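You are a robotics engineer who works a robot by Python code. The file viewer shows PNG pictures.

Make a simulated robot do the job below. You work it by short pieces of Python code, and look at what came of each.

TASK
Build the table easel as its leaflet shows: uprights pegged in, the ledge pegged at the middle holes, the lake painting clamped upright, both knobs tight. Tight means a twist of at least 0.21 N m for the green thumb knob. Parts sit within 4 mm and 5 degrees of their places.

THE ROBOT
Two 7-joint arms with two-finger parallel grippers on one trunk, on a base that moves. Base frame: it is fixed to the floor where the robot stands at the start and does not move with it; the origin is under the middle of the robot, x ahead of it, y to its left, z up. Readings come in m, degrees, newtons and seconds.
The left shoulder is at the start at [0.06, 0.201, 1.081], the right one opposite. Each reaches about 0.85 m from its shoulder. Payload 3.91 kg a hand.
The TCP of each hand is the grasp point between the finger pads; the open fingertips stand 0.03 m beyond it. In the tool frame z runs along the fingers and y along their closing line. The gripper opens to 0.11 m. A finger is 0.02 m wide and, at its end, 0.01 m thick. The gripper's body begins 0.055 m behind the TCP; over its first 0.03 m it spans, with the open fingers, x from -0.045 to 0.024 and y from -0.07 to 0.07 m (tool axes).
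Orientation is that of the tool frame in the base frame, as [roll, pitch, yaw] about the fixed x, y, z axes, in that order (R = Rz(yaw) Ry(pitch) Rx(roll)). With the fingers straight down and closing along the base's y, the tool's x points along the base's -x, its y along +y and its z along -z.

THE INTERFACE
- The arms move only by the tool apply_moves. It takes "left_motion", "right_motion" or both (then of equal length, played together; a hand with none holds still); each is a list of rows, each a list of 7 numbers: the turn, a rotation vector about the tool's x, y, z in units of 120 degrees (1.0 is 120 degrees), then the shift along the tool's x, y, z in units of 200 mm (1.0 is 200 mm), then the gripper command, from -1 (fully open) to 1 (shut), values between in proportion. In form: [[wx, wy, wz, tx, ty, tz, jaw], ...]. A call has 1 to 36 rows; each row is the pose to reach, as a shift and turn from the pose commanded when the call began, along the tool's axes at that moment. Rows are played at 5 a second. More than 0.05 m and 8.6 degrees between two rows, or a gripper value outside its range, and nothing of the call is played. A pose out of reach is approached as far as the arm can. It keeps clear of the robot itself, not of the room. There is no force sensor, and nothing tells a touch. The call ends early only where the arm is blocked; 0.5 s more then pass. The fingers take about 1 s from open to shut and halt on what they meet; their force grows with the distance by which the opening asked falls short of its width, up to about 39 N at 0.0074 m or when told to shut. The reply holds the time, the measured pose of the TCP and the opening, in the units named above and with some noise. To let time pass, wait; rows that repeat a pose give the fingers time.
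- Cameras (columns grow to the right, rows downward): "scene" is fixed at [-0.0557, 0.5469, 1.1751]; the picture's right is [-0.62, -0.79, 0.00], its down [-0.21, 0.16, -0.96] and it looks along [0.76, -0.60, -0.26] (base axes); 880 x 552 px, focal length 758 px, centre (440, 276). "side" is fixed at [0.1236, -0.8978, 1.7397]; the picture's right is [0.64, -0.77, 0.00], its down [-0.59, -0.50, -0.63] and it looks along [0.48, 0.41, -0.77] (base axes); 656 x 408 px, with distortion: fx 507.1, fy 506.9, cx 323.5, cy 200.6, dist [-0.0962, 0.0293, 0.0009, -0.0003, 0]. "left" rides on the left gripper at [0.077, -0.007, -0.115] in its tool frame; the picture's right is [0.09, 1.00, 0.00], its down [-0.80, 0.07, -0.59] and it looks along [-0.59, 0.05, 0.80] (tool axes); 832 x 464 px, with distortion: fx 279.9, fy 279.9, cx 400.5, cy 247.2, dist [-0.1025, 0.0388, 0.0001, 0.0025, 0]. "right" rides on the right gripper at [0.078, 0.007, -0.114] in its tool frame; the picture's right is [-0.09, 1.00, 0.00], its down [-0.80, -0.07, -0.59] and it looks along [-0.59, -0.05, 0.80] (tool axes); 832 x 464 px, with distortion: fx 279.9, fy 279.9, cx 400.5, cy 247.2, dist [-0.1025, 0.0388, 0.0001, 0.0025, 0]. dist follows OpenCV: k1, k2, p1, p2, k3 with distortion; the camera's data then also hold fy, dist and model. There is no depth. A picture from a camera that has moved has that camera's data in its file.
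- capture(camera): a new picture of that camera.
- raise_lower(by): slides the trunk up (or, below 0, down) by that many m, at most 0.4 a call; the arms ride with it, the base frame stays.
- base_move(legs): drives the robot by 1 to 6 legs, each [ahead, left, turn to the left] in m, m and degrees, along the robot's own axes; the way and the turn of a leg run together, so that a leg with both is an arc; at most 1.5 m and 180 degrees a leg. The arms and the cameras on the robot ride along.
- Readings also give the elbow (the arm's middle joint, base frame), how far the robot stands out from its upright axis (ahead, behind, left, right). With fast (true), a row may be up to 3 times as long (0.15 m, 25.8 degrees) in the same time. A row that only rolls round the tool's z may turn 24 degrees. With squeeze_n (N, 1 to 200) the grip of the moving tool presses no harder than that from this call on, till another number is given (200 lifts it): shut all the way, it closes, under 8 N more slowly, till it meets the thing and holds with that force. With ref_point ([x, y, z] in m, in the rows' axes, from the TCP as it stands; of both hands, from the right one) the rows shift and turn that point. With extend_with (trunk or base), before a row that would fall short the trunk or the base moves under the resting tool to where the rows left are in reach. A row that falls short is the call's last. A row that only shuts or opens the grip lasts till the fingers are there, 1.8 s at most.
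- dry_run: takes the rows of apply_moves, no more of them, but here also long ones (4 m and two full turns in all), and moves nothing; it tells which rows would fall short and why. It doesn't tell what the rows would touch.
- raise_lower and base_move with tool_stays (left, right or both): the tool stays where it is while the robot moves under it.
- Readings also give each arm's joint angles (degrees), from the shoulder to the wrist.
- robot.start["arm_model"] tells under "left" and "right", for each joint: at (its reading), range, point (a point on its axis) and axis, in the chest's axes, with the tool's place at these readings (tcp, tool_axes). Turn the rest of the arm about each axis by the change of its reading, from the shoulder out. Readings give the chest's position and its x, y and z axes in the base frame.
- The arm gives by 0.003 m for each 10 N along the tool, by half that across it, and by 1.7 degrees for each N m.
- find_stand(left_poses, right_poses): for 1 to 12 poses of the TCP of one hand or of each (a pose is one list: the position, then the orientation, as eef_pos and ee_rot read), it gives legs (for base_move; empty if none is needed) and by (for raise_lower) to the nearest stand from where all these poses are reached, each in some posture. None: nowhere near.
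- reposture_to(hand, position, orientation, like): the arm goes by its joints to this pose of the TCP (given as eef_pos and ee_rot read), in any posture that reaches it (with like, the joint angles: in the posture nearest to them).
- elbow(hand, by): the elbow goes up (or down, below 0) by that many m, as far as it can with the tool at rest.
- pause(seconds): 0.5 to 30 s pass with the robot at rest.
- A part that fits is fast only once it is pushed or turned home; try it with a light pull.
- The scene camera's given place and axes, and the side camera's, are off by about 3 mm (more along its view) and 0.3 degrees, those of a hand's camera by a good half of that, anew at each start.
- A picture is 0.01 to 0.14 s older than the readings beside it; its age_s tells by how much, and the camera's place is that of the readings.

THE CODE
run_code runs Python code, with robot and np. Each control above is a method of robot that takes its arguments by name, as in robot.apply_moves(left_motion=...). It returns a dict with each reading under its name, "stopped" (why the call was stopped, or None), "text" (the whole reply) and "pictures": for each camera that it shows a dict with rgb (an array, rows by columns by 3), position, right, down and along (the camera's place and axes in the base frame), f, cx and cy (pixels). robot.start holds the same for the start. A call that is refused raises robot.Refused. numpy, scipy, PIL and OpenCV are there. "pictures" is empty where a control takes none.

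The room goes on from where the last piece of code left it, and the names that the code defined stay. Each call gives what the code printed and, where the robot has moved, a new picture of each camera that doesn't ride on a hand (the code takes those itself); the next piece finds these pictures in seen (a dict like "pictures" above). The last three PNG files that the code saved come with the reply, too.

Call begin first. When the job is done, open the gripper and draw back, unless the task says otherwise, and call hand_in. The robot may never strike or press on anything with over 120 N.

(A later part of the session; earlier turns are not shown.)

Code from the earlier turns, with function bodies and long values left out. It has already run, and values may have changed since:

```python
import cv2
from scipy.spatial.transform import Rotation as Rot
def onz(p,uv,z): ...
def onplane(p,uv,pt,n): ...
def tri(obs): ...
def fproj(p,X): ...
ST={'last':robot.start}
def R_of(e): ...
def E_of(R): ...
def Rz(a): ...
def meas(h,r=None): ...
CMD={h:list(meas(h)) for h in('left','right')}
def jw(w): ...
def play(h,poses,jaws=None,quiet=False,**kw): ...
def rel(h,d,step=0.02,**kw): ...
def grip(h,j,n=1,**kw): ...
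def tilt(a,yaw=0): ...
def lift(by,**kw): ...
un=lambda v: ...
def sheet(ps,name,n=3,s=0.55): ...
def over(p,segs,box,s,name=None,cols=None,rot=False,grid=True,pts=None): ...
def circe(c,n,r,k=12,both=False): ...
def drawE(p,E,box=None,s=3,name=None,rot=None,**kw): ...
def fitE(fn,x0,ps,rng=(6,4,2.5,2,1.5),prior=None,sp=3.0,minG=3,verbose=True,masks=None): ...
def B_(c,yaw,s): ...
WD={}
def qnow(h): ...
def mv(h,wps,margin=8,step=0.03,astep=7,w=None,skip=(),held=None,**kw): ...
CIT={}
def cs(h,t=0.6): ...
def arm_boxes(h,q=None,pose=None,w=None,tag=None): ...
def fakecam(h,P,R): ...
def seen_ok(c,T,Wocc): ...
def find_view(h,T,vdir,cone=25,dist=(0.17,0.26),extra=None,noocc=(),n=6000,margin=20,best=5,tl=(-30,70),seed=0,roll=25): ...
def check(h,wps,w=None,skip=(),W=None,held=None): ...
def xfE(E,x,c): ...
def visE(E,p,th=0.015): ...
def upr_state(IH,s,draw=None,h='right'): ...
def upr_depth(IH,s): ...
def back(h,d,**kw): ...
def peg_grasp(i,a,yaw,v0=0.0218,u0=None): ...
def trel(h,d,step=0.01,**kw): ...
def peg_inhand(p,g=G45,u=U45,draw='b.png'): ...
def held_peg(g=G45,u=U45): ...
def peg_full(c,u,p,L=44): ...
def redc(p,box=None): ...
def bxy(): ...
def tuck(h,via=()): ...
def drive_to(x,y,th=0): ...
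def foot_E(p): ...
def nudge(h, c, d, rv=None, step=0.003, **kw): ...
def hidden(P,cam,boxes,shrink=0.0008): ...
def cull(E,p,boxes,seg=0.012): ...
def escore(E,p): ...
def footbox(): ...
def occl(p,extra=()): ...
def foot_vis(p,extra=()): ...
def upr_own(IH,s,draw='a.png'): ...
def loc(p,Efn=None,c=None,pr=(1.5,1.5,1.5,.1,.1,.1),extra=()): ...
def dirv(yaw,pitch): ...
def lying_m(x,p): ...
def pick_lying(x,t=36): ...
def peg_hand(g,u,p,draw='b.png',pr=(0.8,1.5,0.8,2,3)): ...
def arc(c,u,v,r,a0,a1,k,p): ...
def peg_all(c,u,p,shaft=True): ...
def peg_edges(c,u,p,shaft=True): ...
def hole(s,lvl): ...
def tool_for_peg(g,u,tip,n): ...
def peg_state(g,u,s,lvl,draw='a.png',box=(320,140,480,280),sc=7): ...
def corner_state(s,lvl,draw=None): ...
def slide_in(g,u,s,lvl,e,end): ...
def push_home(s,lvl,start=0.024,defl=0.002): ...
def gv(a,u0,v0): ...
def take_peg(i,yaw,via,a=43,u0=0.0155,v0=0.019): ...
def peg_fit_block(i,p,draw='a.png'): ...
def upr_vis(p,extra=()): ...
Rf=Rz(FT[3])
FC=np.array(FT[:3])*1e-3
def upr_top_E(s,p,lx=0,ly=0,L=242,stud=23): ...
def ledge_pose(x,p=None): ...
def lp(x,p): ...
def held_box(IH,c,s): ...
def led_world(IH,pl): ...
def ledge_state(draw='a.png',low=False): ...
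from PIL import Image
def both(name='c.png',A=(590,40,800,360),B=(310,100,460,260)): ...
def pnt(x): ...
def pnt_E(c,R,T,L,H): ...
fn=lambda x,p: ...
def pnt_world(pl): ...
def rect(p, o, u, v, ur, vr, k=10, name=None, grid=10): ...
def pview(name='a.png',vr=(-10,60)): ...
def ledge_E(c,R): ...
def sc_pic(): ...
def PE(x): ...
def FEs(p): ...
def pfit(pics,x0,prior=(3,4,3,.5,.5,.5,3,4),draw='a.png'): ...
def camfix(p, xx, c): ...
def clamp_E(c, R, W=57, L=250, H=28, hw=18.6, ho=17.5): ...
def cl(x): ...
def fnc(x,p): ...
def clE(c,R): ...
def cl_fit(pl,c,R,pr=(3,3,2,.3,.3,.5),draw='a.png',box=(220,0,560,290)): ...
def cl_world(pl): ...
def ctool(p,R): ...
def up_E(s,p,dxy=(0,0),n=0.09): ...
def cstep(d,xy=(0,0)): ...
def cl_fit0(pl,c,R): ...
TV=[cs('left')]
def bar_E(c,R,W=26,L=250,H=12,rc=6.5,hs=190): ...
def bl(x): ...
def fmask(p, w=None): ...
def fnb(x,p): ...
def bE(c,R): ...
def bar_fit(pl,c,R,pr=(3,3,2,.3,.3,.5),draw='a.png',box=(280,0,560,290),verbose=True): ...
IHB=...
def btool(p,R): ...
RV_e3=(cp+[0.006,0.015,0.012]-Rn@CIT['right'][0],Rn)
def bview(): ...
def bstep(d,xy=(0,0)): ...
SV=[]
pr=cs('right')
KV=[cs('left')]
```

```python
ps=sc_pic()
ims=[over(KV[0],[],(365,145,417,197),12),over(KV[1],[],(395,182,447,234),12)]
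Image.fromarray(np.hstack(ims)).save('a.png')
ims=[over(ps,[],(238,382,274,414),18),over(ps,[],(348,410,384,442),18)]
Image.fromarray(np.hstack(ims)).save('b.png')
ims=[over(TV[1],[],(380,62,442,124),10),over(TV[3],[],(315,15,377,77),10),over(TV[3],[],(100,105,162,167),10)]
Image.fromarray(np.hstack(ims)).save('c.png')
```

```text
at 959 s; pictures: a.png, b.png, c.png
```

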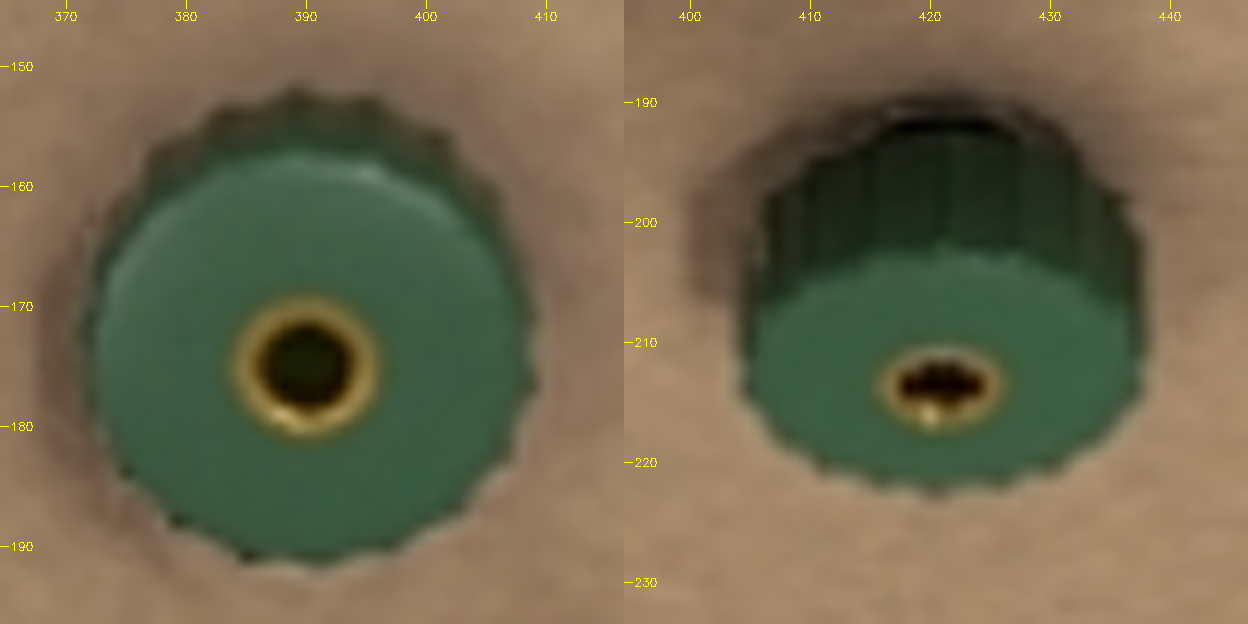

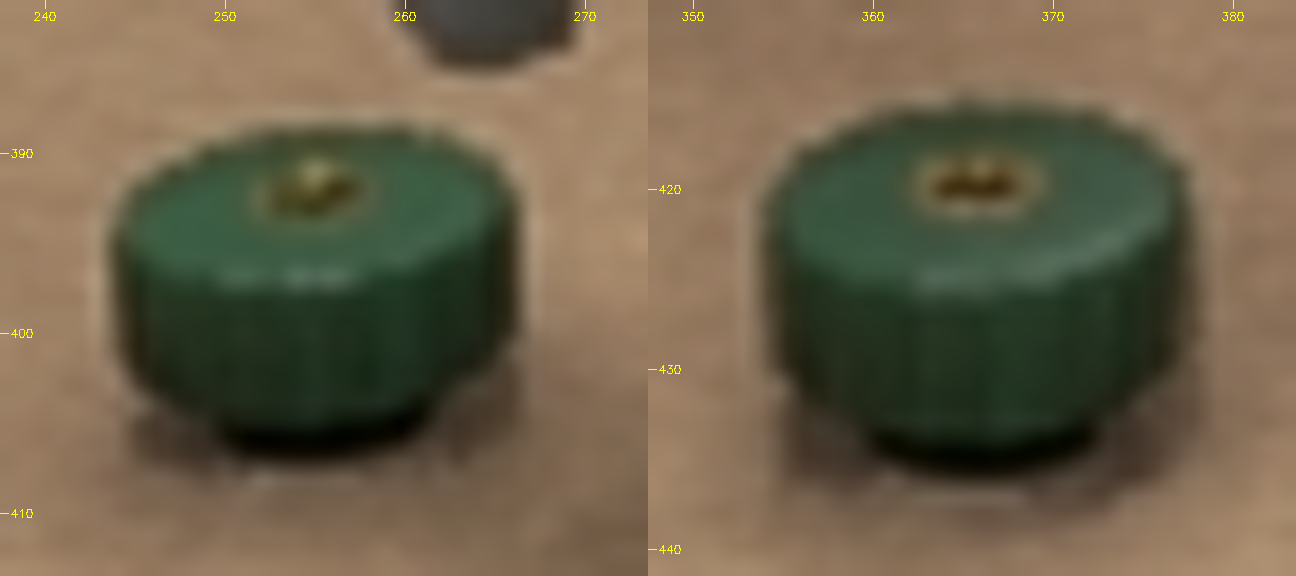

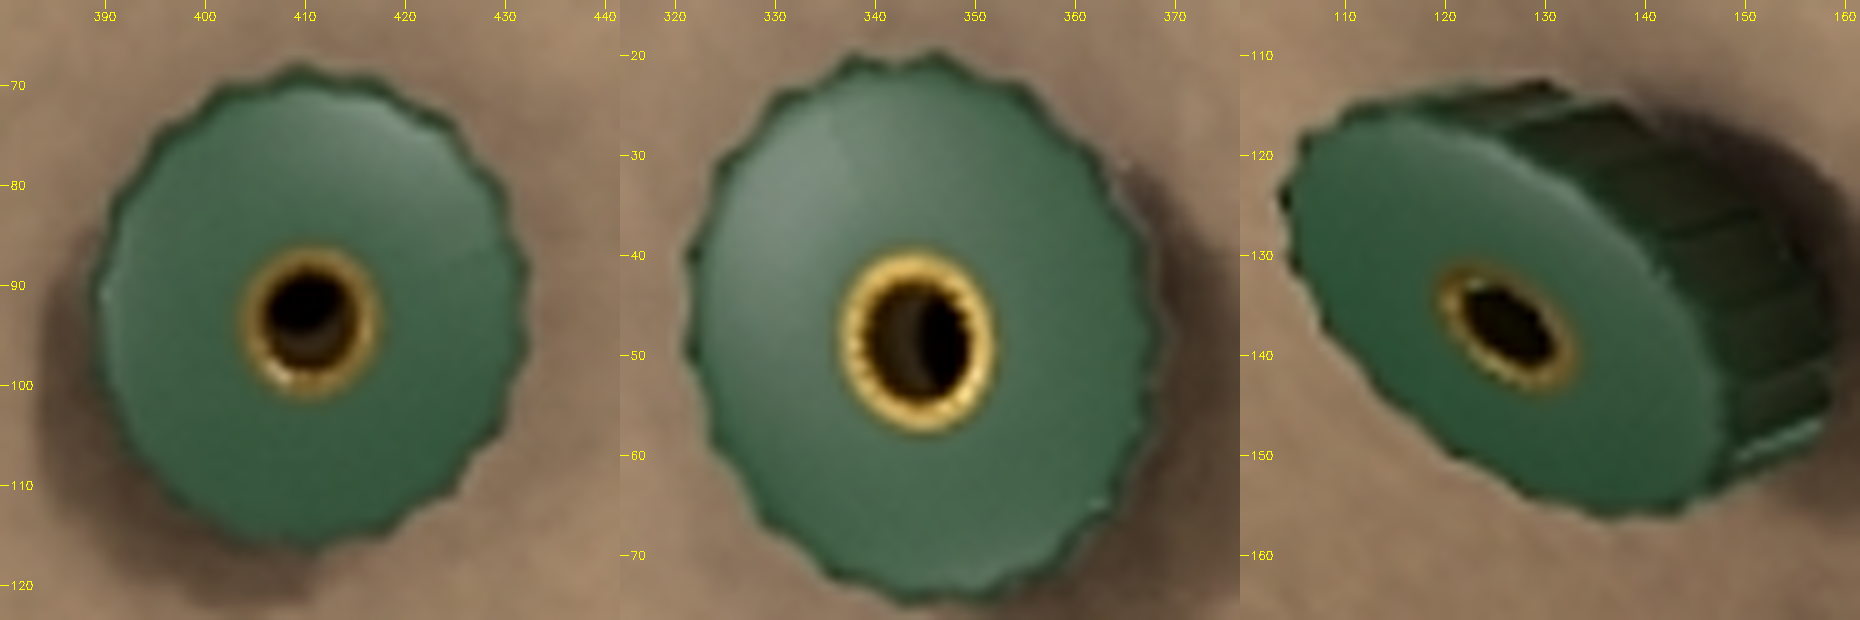

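```python
KB,e=tri([(KV[0],(390,175.1)),(KV[1],(420.9,213.6)),(TV[1],(410.4,93.7)),(TV[3],(344.3,48.6))]);print(KB,e)
print(np.linalg.norm(np.diff(onz(TV[1],[(388.5,92),(432.5,95)],KB[2]-0.002),axis=0)),np.linalg.norm(np.diff(onz(TV[1],[(403.5,93.2),(417.5,94.3)],KB[2]),axis=0)),np.linalg.norm(np.diff(onz(TV[1],[(405.6,93.2),(415.2,94.3)],KB[2]),axis=0)))
KA=onz(TV[3],[(126.2,137.2)],KB[2])[0];print(KA)
v=un((KB-KV[1]['position'])*[1,1,0]);u=np.cross(v,[0,0,1])
im=rect(KV[1],KB*[1,1,0]+[0,0,0.741]-v*0.0145,u,[0,0,1],(-22,22),(-8,40),14,grid=5)
im2=rect(KV[1],KB*[1,1,0]+[0,0,0.741],u,[0,0,1],(-22,22),(-13,35),14,grid=5)
Image.fromarray(np.hstack([im,im2])).save('a.png')
```

```text
[0.8356 0.1552 0.7559] [[-0.1, -0.1], [0.0, -0.1], [1.2, 0.3], [-0.0, 1.4]]
0.029961681923162065 0.009451198048028317 0.0065042119068446464
[0.6711 0.0847 0.7559]
at 959 s; pictures: a.png
```

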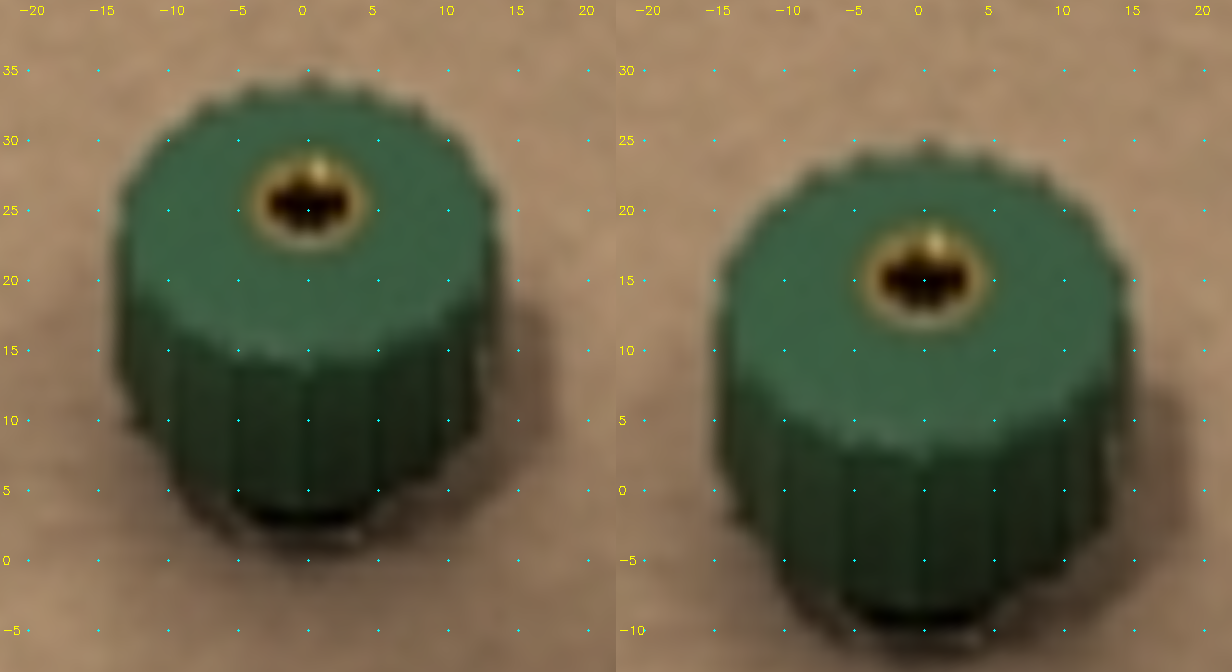

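```python
KB[2]=0.7563;KA[2]=0.7563
def ring_px(p,X,rad=28):
    uv=fproj(p,X[None])[0];x0,y0=int(uv[0]-rad),int(max(0,uv[1]-rad));im=p['rgb'][y0:y0+2*rad,x0:x0+2*rad].astype(float)
    g=((im[...,1]-im[...,0]>8)&(im[...,1]>im[...,2])).astype(np.uint8)
    n,lab,st,ce=cv2.connectedComponentsWithStats(1-g,connectivity=4);best=None
    for i in range(1,n):
        x,y,w,h,a=st[i]
        if x>0 and y>0 and x+w<g.shape[1] and y+h<g.shape[0] and a>25 and (best is None or a>best[0]): best=(a,ce[i]+[x0,y0])
    return best[1]
def knob_fit(p,X,n=np.array([0,0,1.]),pz=0.3,draw=None):
    X=onplane(p,[ring_px(p,X)],X,n)[0] if True else X
    fn=lambda x,p:circe(X+np.array(x)*1e-3,n,0.00472,16)+circe(X+np.array(x)*1e-3,n,0.00325,16)
    x=fitE(fn,[0,0,0],[p],prior=[1,1,pz],rng=(1.5,1.2),sp=1.0,verbose=False)
    if draw:
        uv=fproj(p,X[None])[0];drawE(p,fn(x,p),(uv[0]-90,uv[1]-70,uv[0]+90,uv[1]+70),5,draw)
    return X+x*1e-3
grip('left',jw(0.05),quiet=True)
mv('left',[((0.82,0.15,0.83),tilt(0,0)),((KB[0],KB[1],0.797),tilt(0,0))],margin=5,step=0.015)
pl=cs('left');X=knob_fit(pl,KB,draw='a.png');P,R=pl['tcp'];print(X,np.round(R.T@(X-P)*1e3,2))
```

```text
check left [(8.2, 'knobB'), (25.0, 'table'), (90.4, 'knobA')] ikerr 0.0002 lim 51 q [ 15.  65.  12.  64. -39.  54.  14.]
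left pos [0.8347 0.1578 0.7967] rot [179.8, -0.2, 180.0] w 0.05 q [13.9, 64.2, 8.4, 65.4, -35.5, 52.5, 12.2] | err mm [-0.9  2.6 -0.3] deg [ 0.2  0.2 -0. ]
[0.8356 0.1552 0.7563] [-2.48 -2.5  39.59]
at 963 s; pictures: scene, side, a.png
```

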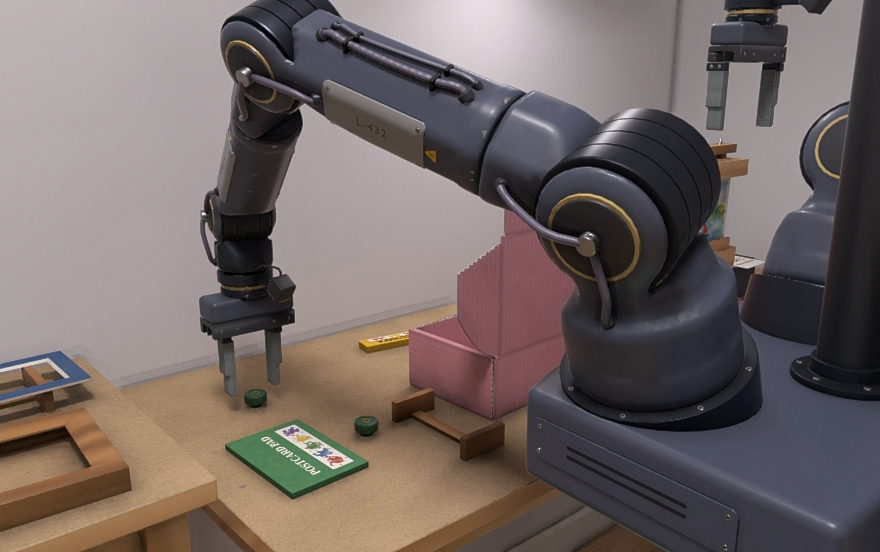

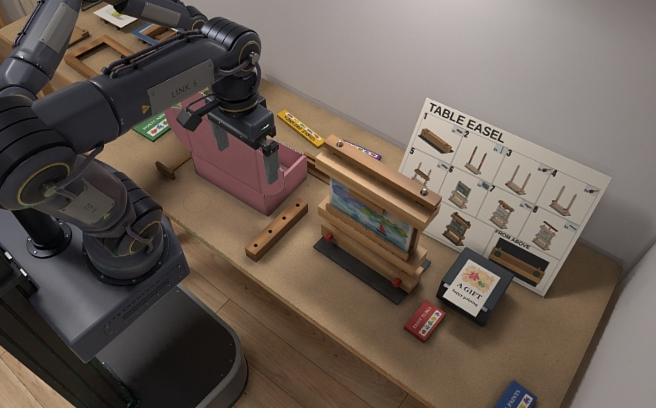

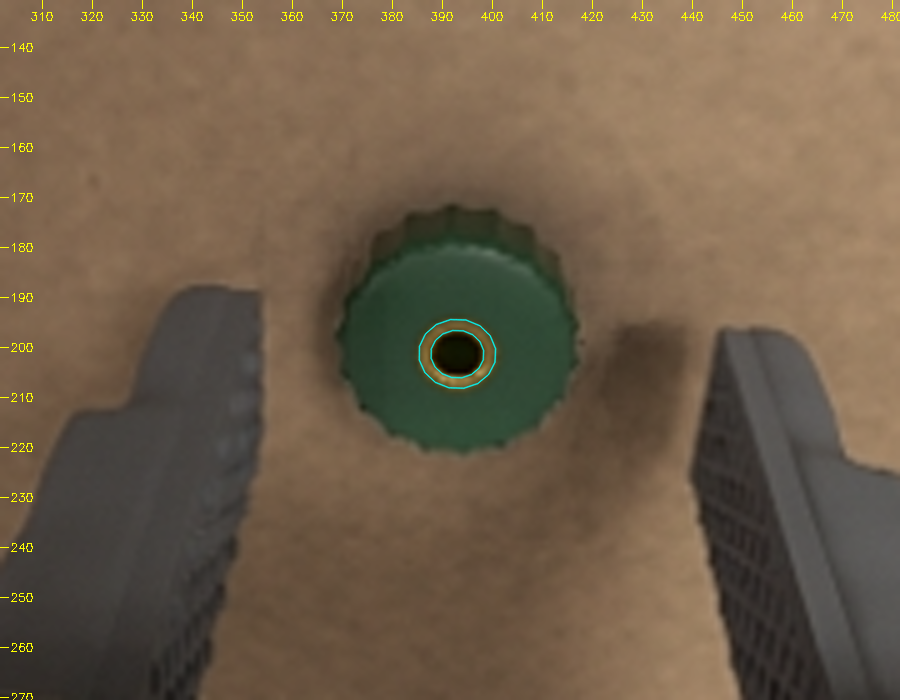

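```python
def centre_knob(K,zt=0.0178):
    for it in range(6):
        pl=cs('left');X=knob_fit(pl,K,draw='a.png');P,R=pl['tcp'];m=meas('left')
        Pz=np.array(P);Pz[2]=(P[2]+m[0][2])/2;X2=onplane(pl,[fproj(pl,X[None])[0]],[0,0,K[2]+P[2]-Pz[2]],[0,0,1])[0]
        e=R.T@(X2-P);print(np.round(e*1e3,2))
        if abs(e[0])<0.0007 and abs(e[1])<0.0008 and abs(e[2]-zt)<0.001: return e
        dz=e[2]-zt
        trel('left',(e[0],e[1],dz if dz<0.008 else dz-0.005),0.004,quiet=True)
    return None
e=centre_knob(KB)
def knob_inhand(zt,draw='a.png'):
    pl=cs('left');P,R=pl['tcp'];X=knob_fit(pl,P+R@[0,0,zt],n=-R[:,2],pz=0.01,draw=draw);e=R.T@(X-P);print('in hand',np.round(e*1e3,2),'w',ST['last']['left_grip_width']);return e
if e is not None:
    grip('left',1,squeeze_n=8,quiet=True);grip('left',1,squeeze_n=20)
    rel('left',(0,0,0.04),0.008)
    IHK=knob_inhand(e[2])
```

```text
[-2.66 -2.53 40.02]
[ 0.56  1.18 23.15]
[ 0.45  0.45 17.1 ]
left pos [0.8372 0.155  0.7752] rot [179.9, -0.4, 180.0] w 0.0285 q [14.0, 67.4, 7.9, 63.2, -35.5, 51.6, 11.9] | err mm [-0.5  1.1  0.8] deg [ 0.1  0.4 -0. ]
left pos [0.8374 0.1554 0.814 ] rot [179.9, -0.4, 180.0] w 0.0285 q [13.0, 62.7, 8.5, 65.0, -34.3, 54.7, 11.6] | err mm [-0.3  1.5 -0.4] deg [ 0.1  0.4 -0. ]
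in hand [ 0.74  0.73 17.1 ] w 0.0285
at 973 s; pictures: scene, side, a.png
```

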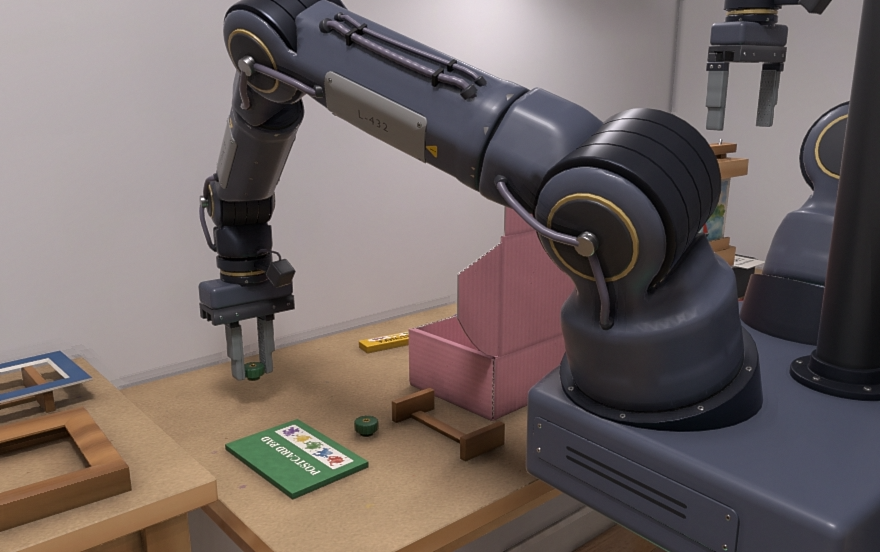

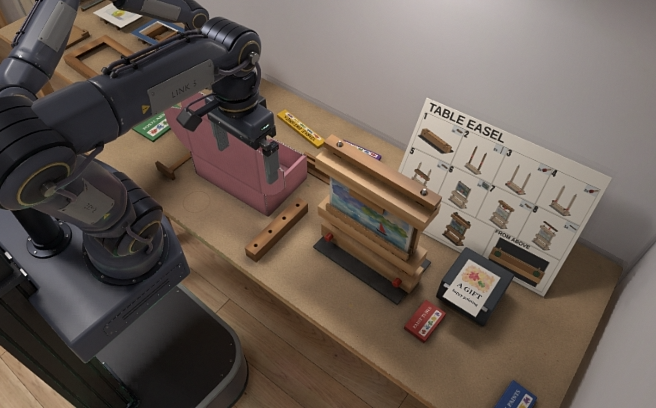

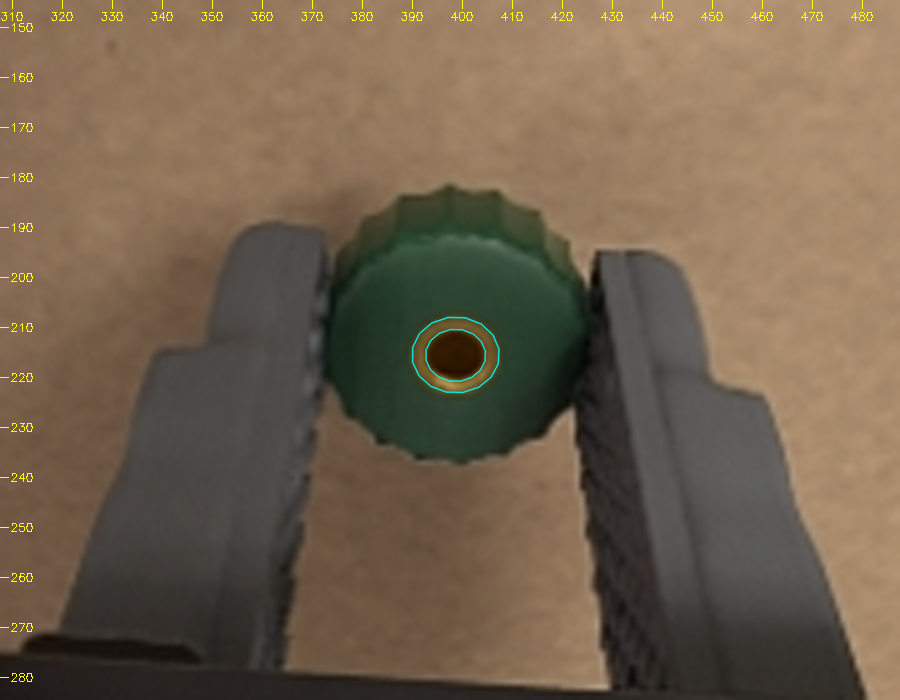

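```python
WD.pop('knobB')
tuck('left',via=[((0.72,0.18,1.05),tilt(0,0))])
drive_to(0.11,-0.113);drive_to(0.11,-0.545);drive_to(0.20,-0.545)
lift(0.05)
for p,uv in((SV[0],None),(SV[1],None)): pass
a=over(SV[0],[],(375,115,425,165),12);b=over(SV[1],[],(380,115,430,165),12);Image.fromarray(np.hstack([a,b])).save('a.png')
SR=FC+Rf@[-0.0025,-0.095,0.266];SL=FC+Rf@[-0.0025,0.095,0.266]
mv('left',[((0.58,-0.48,1.17),tilt(0,0)),(SR+[0,0,0.033+0.03],tilt(0,0))],margin=15)
cp=RV_e3[0]+RV_e3[1]@CIT['right'][0];RV_k=(RV_e3[0]+[0.008,0.02,0.042],RV_e3[1])
print(check('right',[((0.53,-0.81,1.12),R_of([168,45,-140])),((0.66,-0.83,1.06),R_of([160,52,-142])),RV_k]))
```

```text
check left [(55.5, 'table'), (137.3, 'knobA'), (144.6, 'wall'), (162.7, 'cst1')] ikerr 0.0 lim 36 q [ 17. -17.  12. 116. -17.  79.  -2.]
left pos [0.5025 0.1857 1.131 ] rot [179.9, -0.2, 179.9] w 0.0285 q [15.8, -17.8, 10.9, 116.5, -17.0, 79.7, -2.4] | err mm [-3.3  0.8  1. ] deg [ 0.1  0.2 -0.1]
None [0.1138, -0.1109, -0.0] [0.312, 0.287, 0.355, 0.383] [0.111, -0.1111, 1.0811]
None [0.1076, -0.5554, 0.4] [0.313, 0.287, 0.355, 0.382] [0.1106, -0.5537, 1.0815]
None [0.1954, -0.5465, 0.2] [0.313, 0.287, 0.355, 0.383] [0.2021, -0.5444, 1.0806]
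None [0.2005, -0.545, 1.1298] [-0.575, 0.015]
check left [(34.4, 'uR'), (41.0, 'topbar'), (65.0, 'clamp'), (90.5, 'uL')] ikerr 0.0 lim 28 q [-27.  58.  30.  58. -38.  87.  56.]
left pos [ 0.6879 -0.6645  1.1203] rot [179.8, -0.1, -179.9] w 0.0285 q [-27.6, 57.4, 28.9, 58.5, -37.5, 86.2, 56.2] | err mm [ 2.3 -1.8 -1.2] deg [0.2 0.1 0.1]
check right [(8.3, 'wallr/arm'), (33.3, 'topbar'), (38.8, 'clamp'), (47.3, 'leftH4')] ikerr 0.0218 lim 1 q [-128.  -45. -130.   90.    4.   35.  -60.]
-1
at 988 s; pictures: scene, side, a.png
```

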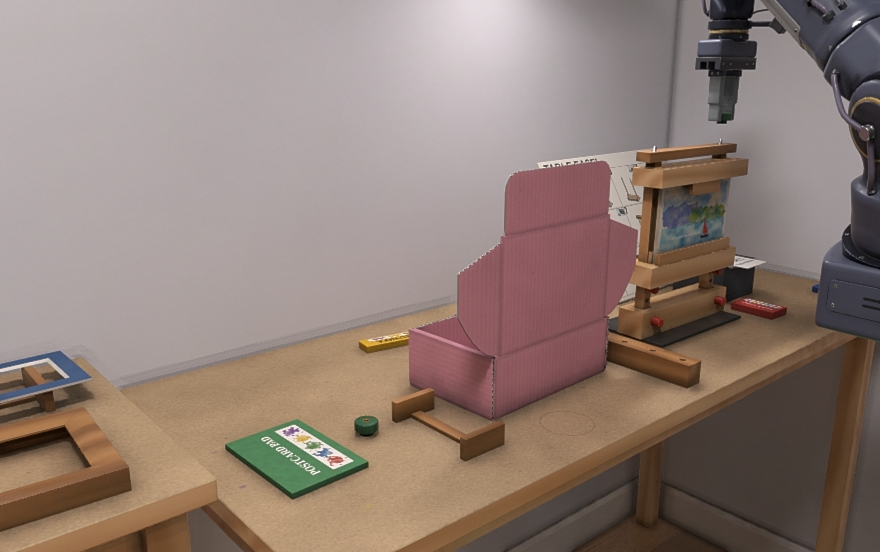

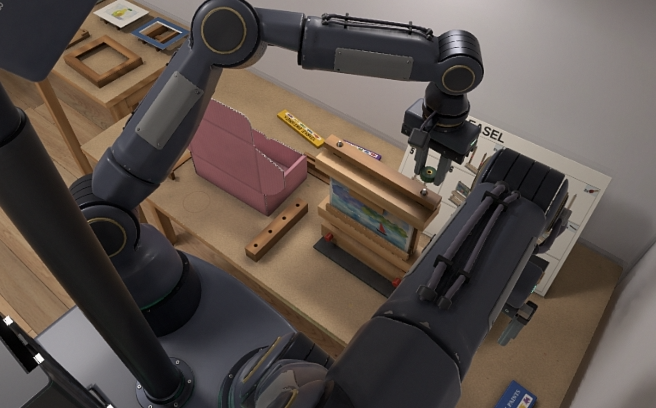

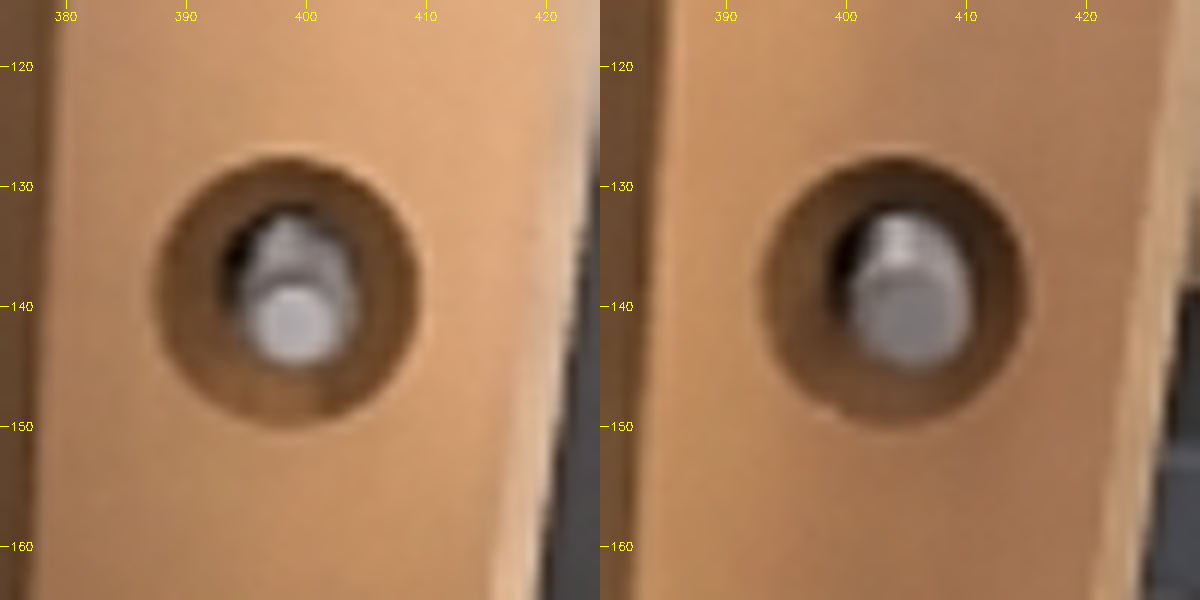

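```python
def sweep(S): return {'sw1':B_(S+[0,0,0.165],0,(0.23,0.23,0.11)),'sw2':B_(S+[0,0,0.10],0,(0.16,0.16,0.06))}
T=[SR+[0,0,-0.02],SR+[0,0,0.04],SR+[0.03,0,0.01],SR+[-0.03,0,0.01]]
V=find_view('right',T,(0.3,1,-0.05),cone=18,dist=(0.15,0.24),extra=sweep(SR),noocc=('topbar','uR','sw1','sw2','leftH0','leftH1','leftH2','leftH3'),n=8000,margin=20,tl=(0,110),roll=45,best=8)
for v in V: print(np.round(v[0]+v[1]@CIT['right'][0],3),check('right',[v]))
```

```text
92 [ 0.6609 -0.8116  1.0097] [147.   4. 176.] [ 10.  29. -15.  98.  26.  56. -37.] (47.0, 'clamp') 0.23 [ 0.47  0.87 -0.16]
93 [ 0.706  -0.805   1.0041] [ 137.   23. -178.] [ 16.  36. -14.  94.  46.  58. -69.] (44.6, 'clamp') 0.234 [0.34 0.94 0.05]
93 [ 0.7518 -0.7776  1.0375] [ 135.   33. -170.] [ 14.  39. -10.  85.  48.  63. -75.] (26.9, 'sw1') 0.211 [ 0.13  0.99 -0.  ]
94 [ 0.7112 -0.8319  1.0203] [ 164.   25. -167.] [ 12.  27.  -9. 100.  21.  37. -54.] (32.9, 'sw1') 0.234 [ 0.35  0.93 -0.09]
94 [ 0.749  -0.7841  0.9839] [ 137.   13. -167.] [ 14.  48.  -9.  74.  31.  70. -53.] (31.6, 'clamp') 0.213 [0.05 1.   0.07]
96 [ 0.7407 -0.798   1.0327] [ 164.   49. -161.] [  23.   28.    3.  106.   61.   29. -104.] (24.4, 'sw1') 0.212 [0.3  0.95 0.08]
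98 [ 0.7456 -0.792   1.0455] [ 140.   49. -167.] [  14.   36.  -15.   93.   63.   61. -100.] (34.9, 'sw1') 0.226 [0.18 0.98 0.08]
100 [ 0.7332 -0.8259  1.0815] [144.  59. 174.] [   5.   25.  -27.  111.   91.   50. -120.] (27.2, 'sw2') 0.226 [ 0.35  0.94 -0.  ]
check right [(47.0, 'clamp'), (50.6, 'topbar'), (65.7, 'leftH4'), (69.7, 'uR')] ikerr 0.0 lim 35 q [ 13.  29. -11.  98.  24.  56. -35.]
[ 0.578 -0.863  1.105] 47.0
check right [(44.6, 'clamp'), (45.1, 'topbar'), (65.0, 'leftH4'), (65.7, 'uR')] ikerr 0.0 lim 35 q [ 19.  35.  -9.  94.  43.  57. -67.]
[ 0.607 -0.882  1.057] 44.6
check right [(26.5, 'topbar'), (34.4, 'leftH0'), (36.9, 'clamp'), (37.0, 'leftH4')] ikerr 0.0 lim 36 q [ 17.  39.  -6.  85.  45.  62. -73.]
[ 0.658 -0.871  1.069] 26.5
check right [(56.3, 'leftH4'), (67.3, 'clamp'), (67.9, 'leftH5'), (68.6, 'topbar')] ikerr 0.0 lim 35 q [ 14.  26.  -6. 100.  19.  37. -52.]
[ 0.605 -0.881  1.09 ] 56.3
check right [(29.0, 'clamp'), (30.9, 'topbar'), (45.3, 'leftH4'), (50.7, 'uR')] ikerr 0.0 lim 36 q [ 17.  48.  -4.  74.  28.  69. -51.]
[ 0.676 -0.875  1.054] 29.0
check right [(38.5, 'topbar'), (38.9, 'clamp'), (39.9, 'leftH4'), (52.6, 'leftH5')] ikerr 0.0 lim 34 q [  23.   28.    3.  106.   61.   29. -104.]
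[ 0.623 -0.864  1.052] 38.5
check right [(38.1, 'topbar'), (44.1, 'clamp'), (44.6, 'leftH0'), (49.4, 'leftH1')] ikerr 0.0 lim 35 q [ 18.  35. -10.  93.  60.  59. -99.]
[ 0.646 -0.885  1.05 ] 38.1
check right [(52.1, 'leftH4'), (64.4, 'leftH1'), (68.0, 'leftH5'), (68.8, 'leftH0')] ikerr 0.0 lim 33 q [   9.   24.  -22.  111.   90.   48. -120.]
[ 0.606 -0.874  1.069] 52.1
at 988 s; pictures: none, as the robot has not moved
```

```python
RV_k=(V[2][0]+[0.004,-0.008,-0.008],V[2][1])
mv('right',[((0.62,-0.86,1.09),R_of([158,18,-175])),RV_k],margin=20)
def kview(S,zr=(-15,45)):
    pr=cs('right');pl=cs('left');v=un((S-pr['position'])*[1,1,0]);u=np.cross(v,[0,0,1])
    a=rect(pr,S,u,[0,0,1],(-28,28),zr,800/(zr[1]-zr[0]),grid=5)
    b=over(pl,[],(350,135,450,245),7.3);h=min(a.shape[0],b.shape[0])
    Image.fromarray(np.hstack([a[:h],b[:h]])).save('a.png');print('u',np.round(u,2));return pl,pr
pl,pr=kview(SR,(-15,55))
```

```text
check right [(38.0, 'topbar'), (39.4, 'clamp'), (57.1, 'leftH0'), (57.4, 'uR')] ikerr 0.0 lim 36 q [ 17.  40.  -8.  84.  46.  63. -75.]
right pos [ 0.756  -0.7875  1.0312] rot [134.9, 33.4, -169.7] w 0.1102 q [17.7, 39.7, -6.8, 84.2, 45.7, 62.8, -74.5] | err mm [ 0.2 -1.9  1.7] deg [0.22 0.13 0.04]
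u [ 0.99 -0.12  0.  ]
at 992 s; pictures: scene, side, a.png
```

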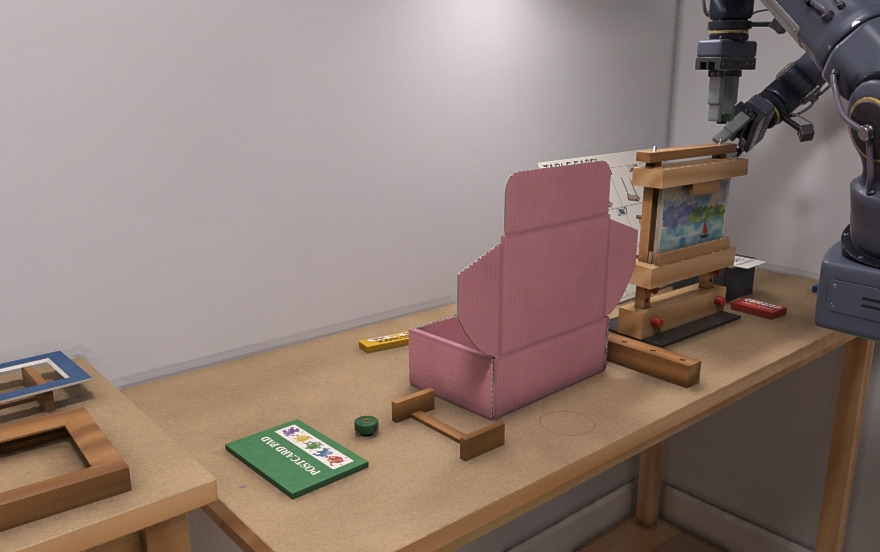

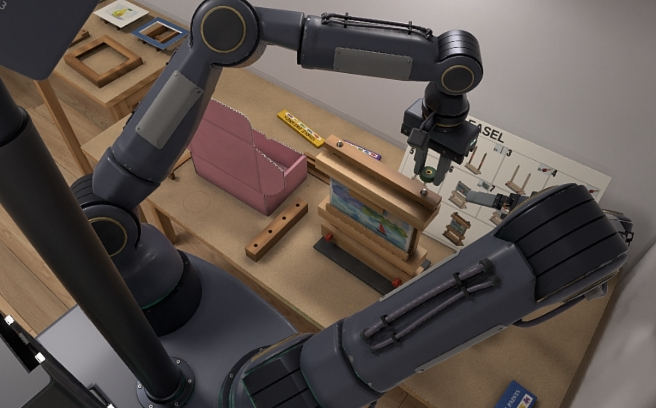

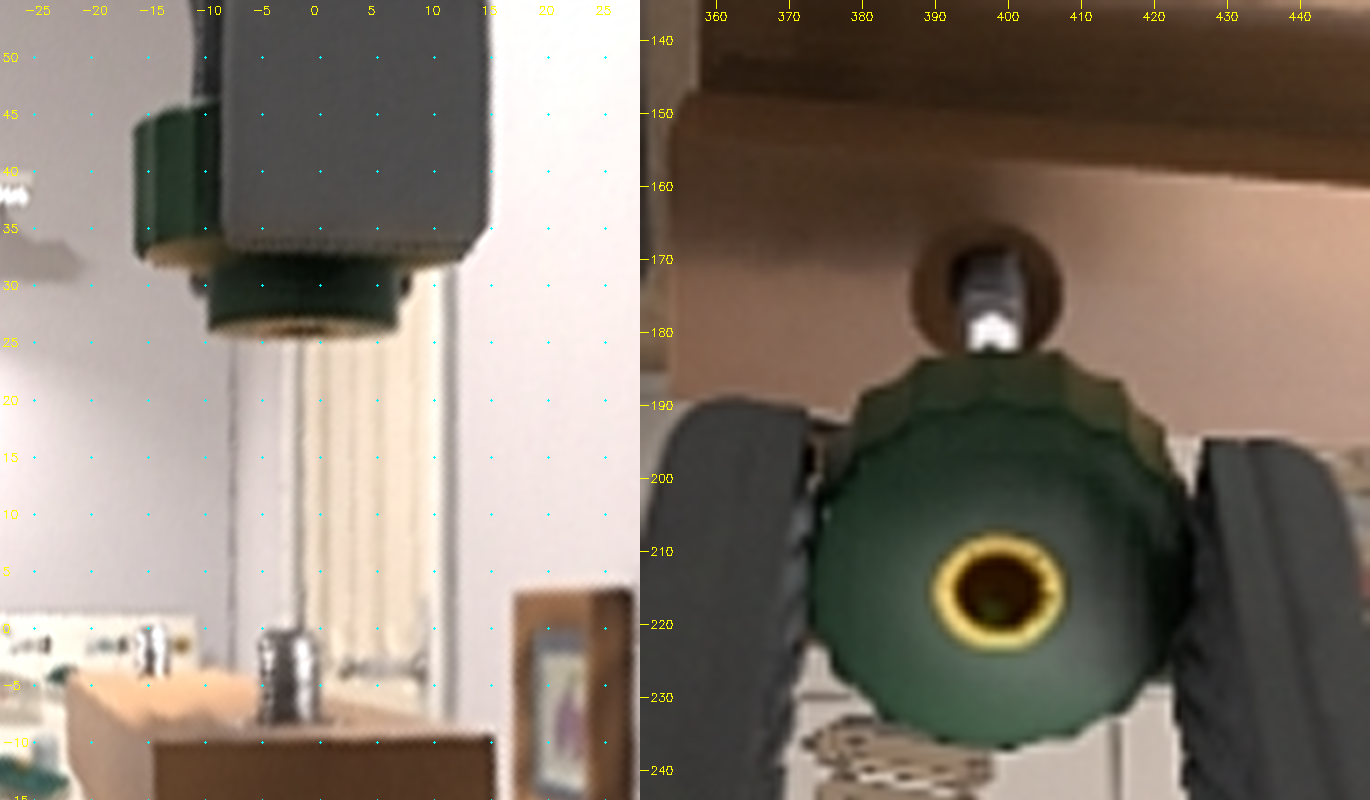

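```python
def spin(h,deg,dz=0.0,step=20,jaw=None,**kw):
    # deg>0: counter-clockwise seen from above (tool pointing down); dz: world z shift over the whole spin
    P,R=CMD[h];n=int(np.ceil(abs(deg)/step));poses=[(P+np.array([0,0,dz*(i+1)/n]),R@Rz(-deg*(i+1)/n)) for i in range(n)]
    return play(h,poses,None if jaw is None else [jaw]*n,quiet=True,**kw)
def boss(pr,S,z0,z1):
    v=un((S-pr['position'])*[1,1,0]);u=np.cross(v,[0,0,1]);k=10
    im=rect(pr,S,u,[0,0,1],(-20,20),(z0,z1),k,grid=0).astype(float).mean(2).mean(0);g=np.gradient(im)
    l=np.argmin(g[40:200])+40;r=np.argmax(g[200:360])+200;return (l+r)/2/k-20,(r-l)/k
ims=[]
for d in [0,90,-90,-90,-90,180]:
    if d: spin('left',d)
    pr=cs('right');m=meas('left');print(np.round(E_of(m[1]),1),np.round(qnow('left'),1),np.round(m[0],4),np.round(boss(pr,SR,27.5,29),2))
    v=un((SR-pr['position'])*[1,1,0]);ims.append(rect(pr,SR,np.cross(v,[0,0,1]),[0,0,1],(-28,28),(-12,55),8,grid=5))
Image.fromarray(np.vstack([np.hstack(ims[:3]),np.hstack(ims[3:])])).save('a.png')
```

```text
[ 179.8   -0.2 -179.9] [-27.5  57.1  28.9  59.1 -37.5  86.   56.4] [ 0.6874 -0.6629  1.1199] [-1.5 16.6]
[179.9   0.  -89.9] [-35.5  54.4  11.3  59.2 -23.8  82.1 139.8] [ 0.6866 -0.6621  1.1204] [-0.1 17. ]
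[179.9  -0.1 180. ] [-27.5  57.   29.1  59.2 -37.6  86.1  56.4] [ 0.6868 -0.6619  1.1201] [-2.15 16.7 ]
[180.   -0.4  90.1] [-21.5  60.9  44.3  59.1 -49.7  91.2 -28.3] [ 0.6868 -0.6617  1.1206] [-0.4 16.6]
[179.9   0.    0.2] [ -17.5   64.6   55.5   59.7  -58.6   95.  -114.8] [ 0.6876 -0.663   1.1208] [ 1.6 16.6]
[179.9  -0.2 179.9] [-27.5  56.8  28.8  59.2 -37.2  86.1  56.1] [ 0.6873 -0.6622  1.1209] [-2.2 16.6]
at 1004 s; pictures: scene, side, a.png
```

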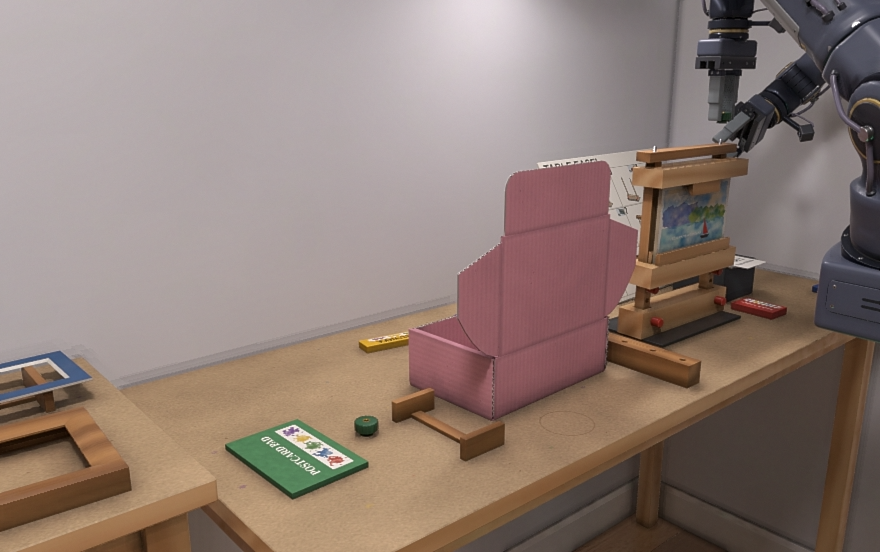

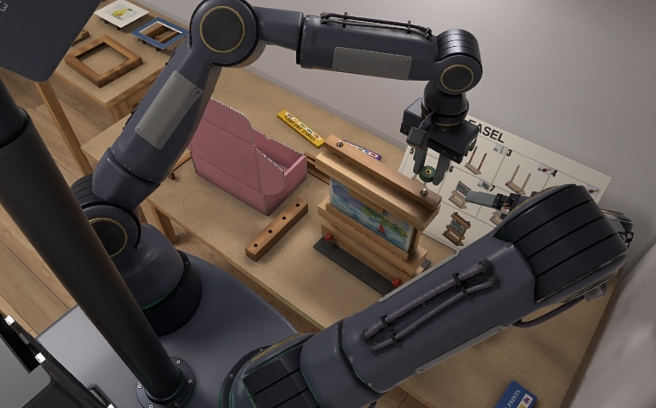

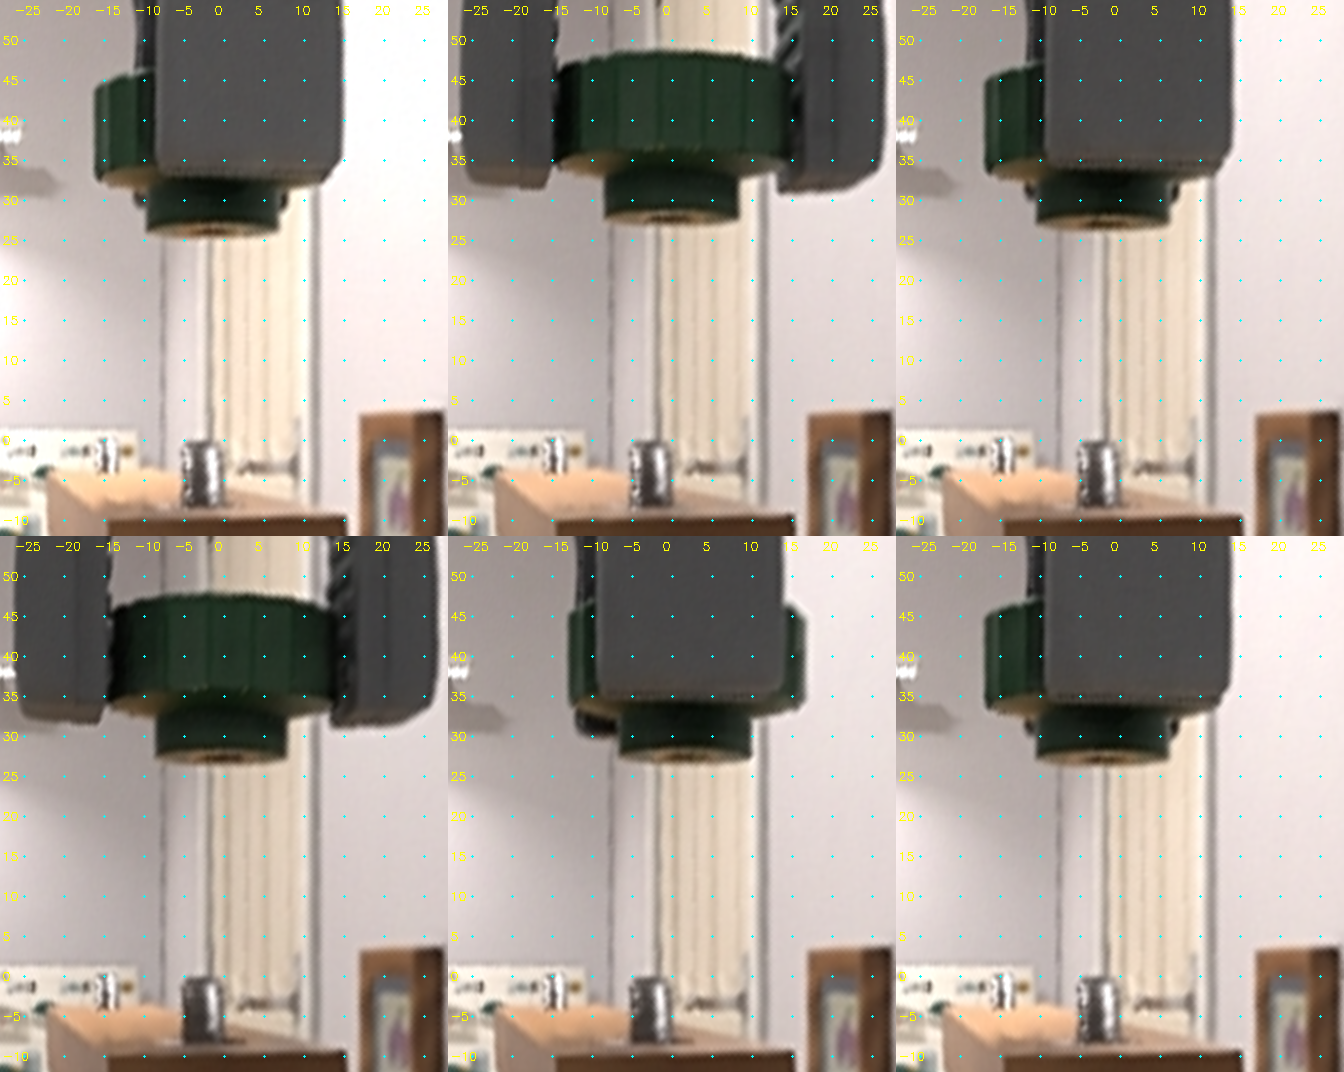

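```python
def spin(h,deg,dz=0.0,step=20,jaw=None,o=(0,0,0),dxy=(0,0),**kw):
    # deg>0: counter-clockwise seen from above (tool pointing down), about the axis through tool point o
    P,R=CMD[h];n=int(np.ceil(abs(deg)/step));poses=[];o=np.array(o,float)
    for i in range(n):
        f=(i+1)/n;R2=R@Rz(-deg*f);poses.append((P+R@o-R2@o+np.array([dxy[0],dxy[1],dz])*f,R2))
    return play(h,poses,None if jaw is None else [jaw]*n,quiet=True,**kw)
OK_=np.array([0.0019,0,0])
def stud_left(pl,S):
    # lateral (tool y) offset of the stud from the knob's ring, from the left camera
    P,R=pl['tcp'];pl['mask']=np.ones(pl['rgb'].shape[:2],np.uint8)
    B=S-[0,0,0.0085];fn=lambda x,p:circe(B+np.array(x)*1e-3,[0,0,1],0.0072,16)
    x=fitE(fn,[0,0,0],[pl],prior=[3,3,.3],rng=(4,2.5,1.5),sp=1.0,verbose=False);return B+x*1e-3,fn(x,pl)
for d in [90,-90,-90,-90,-30,300]:
    spin('left',d,o=OK_,step=12)
    pr=cs('right');pl=cs('left');m=meas('left');B,E=stud_left(pl,SR);P,R=pl['tcp']
    print(np.round(E_of(m[1]),1),np.round(qnow('left'),1),np.round(m[0]+m[1]@OK_,4),np.round(boss(pr,SR,28.5,30),2),'csk in tool',np.round(R.T@(B-P)*1e3,1))
pl,pr=kview(SR,(-15,55))
```

```text
[179.7   0.1 -90.3] [-34.6  54.1  12.9  60.1 -25.   82.2 140.1] [ 0.6849 -0.6616  1.1214] [-2.4 16.8] csk in tool [ 2.6  1.6 70.1]
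[ 179.6   -0.2 -179.9] [-27.7  56.8  28.7  59.3 -37.3  86.1  56.4] [ 0.6844 -0.6628  1.1223] [-3.2 16.8] csk in tool [ 1.2 -1.1 71.3]
[180.   -0.3  90.2] [-21.7  60.4  43.6  59.8 -48.8  90.4 -27.9] [ 0.6846 -0.6609  1.1211] [-2.9 16.8] csk in tool [-1.7 -0.  70.8]
[-179.9   -0.3    0. ] [ -17.1   64.4   56.1   61.   -58.8   94.8 -114.1] [ 0.684  -0.6613  1.12  ] [-5.05 21.5 ] csk in tool [-0.4  2.6 70.2]
[-179.8   -0.1  -29.9] [ -16.1   65.8   59.9   60.6  -61.8   97.  -143.3] [ 0.6846 -0.6611  1.1201] [-2.2 16.8] csk in tool [ 0.6  3.  71. ]
[179.7   0.2 -90.1] [-34.9  54.1  12.3  59.9 -24.5  82.2 140.1] [ 0.6846 -0.6624  1.1199] [-2.45 16.7 ] csk in tool [ 2.4  1.6 70.7]
u [ 0.99 -0.12  0.  ]
at 1026 s; pictures: scene, side, a.png
```

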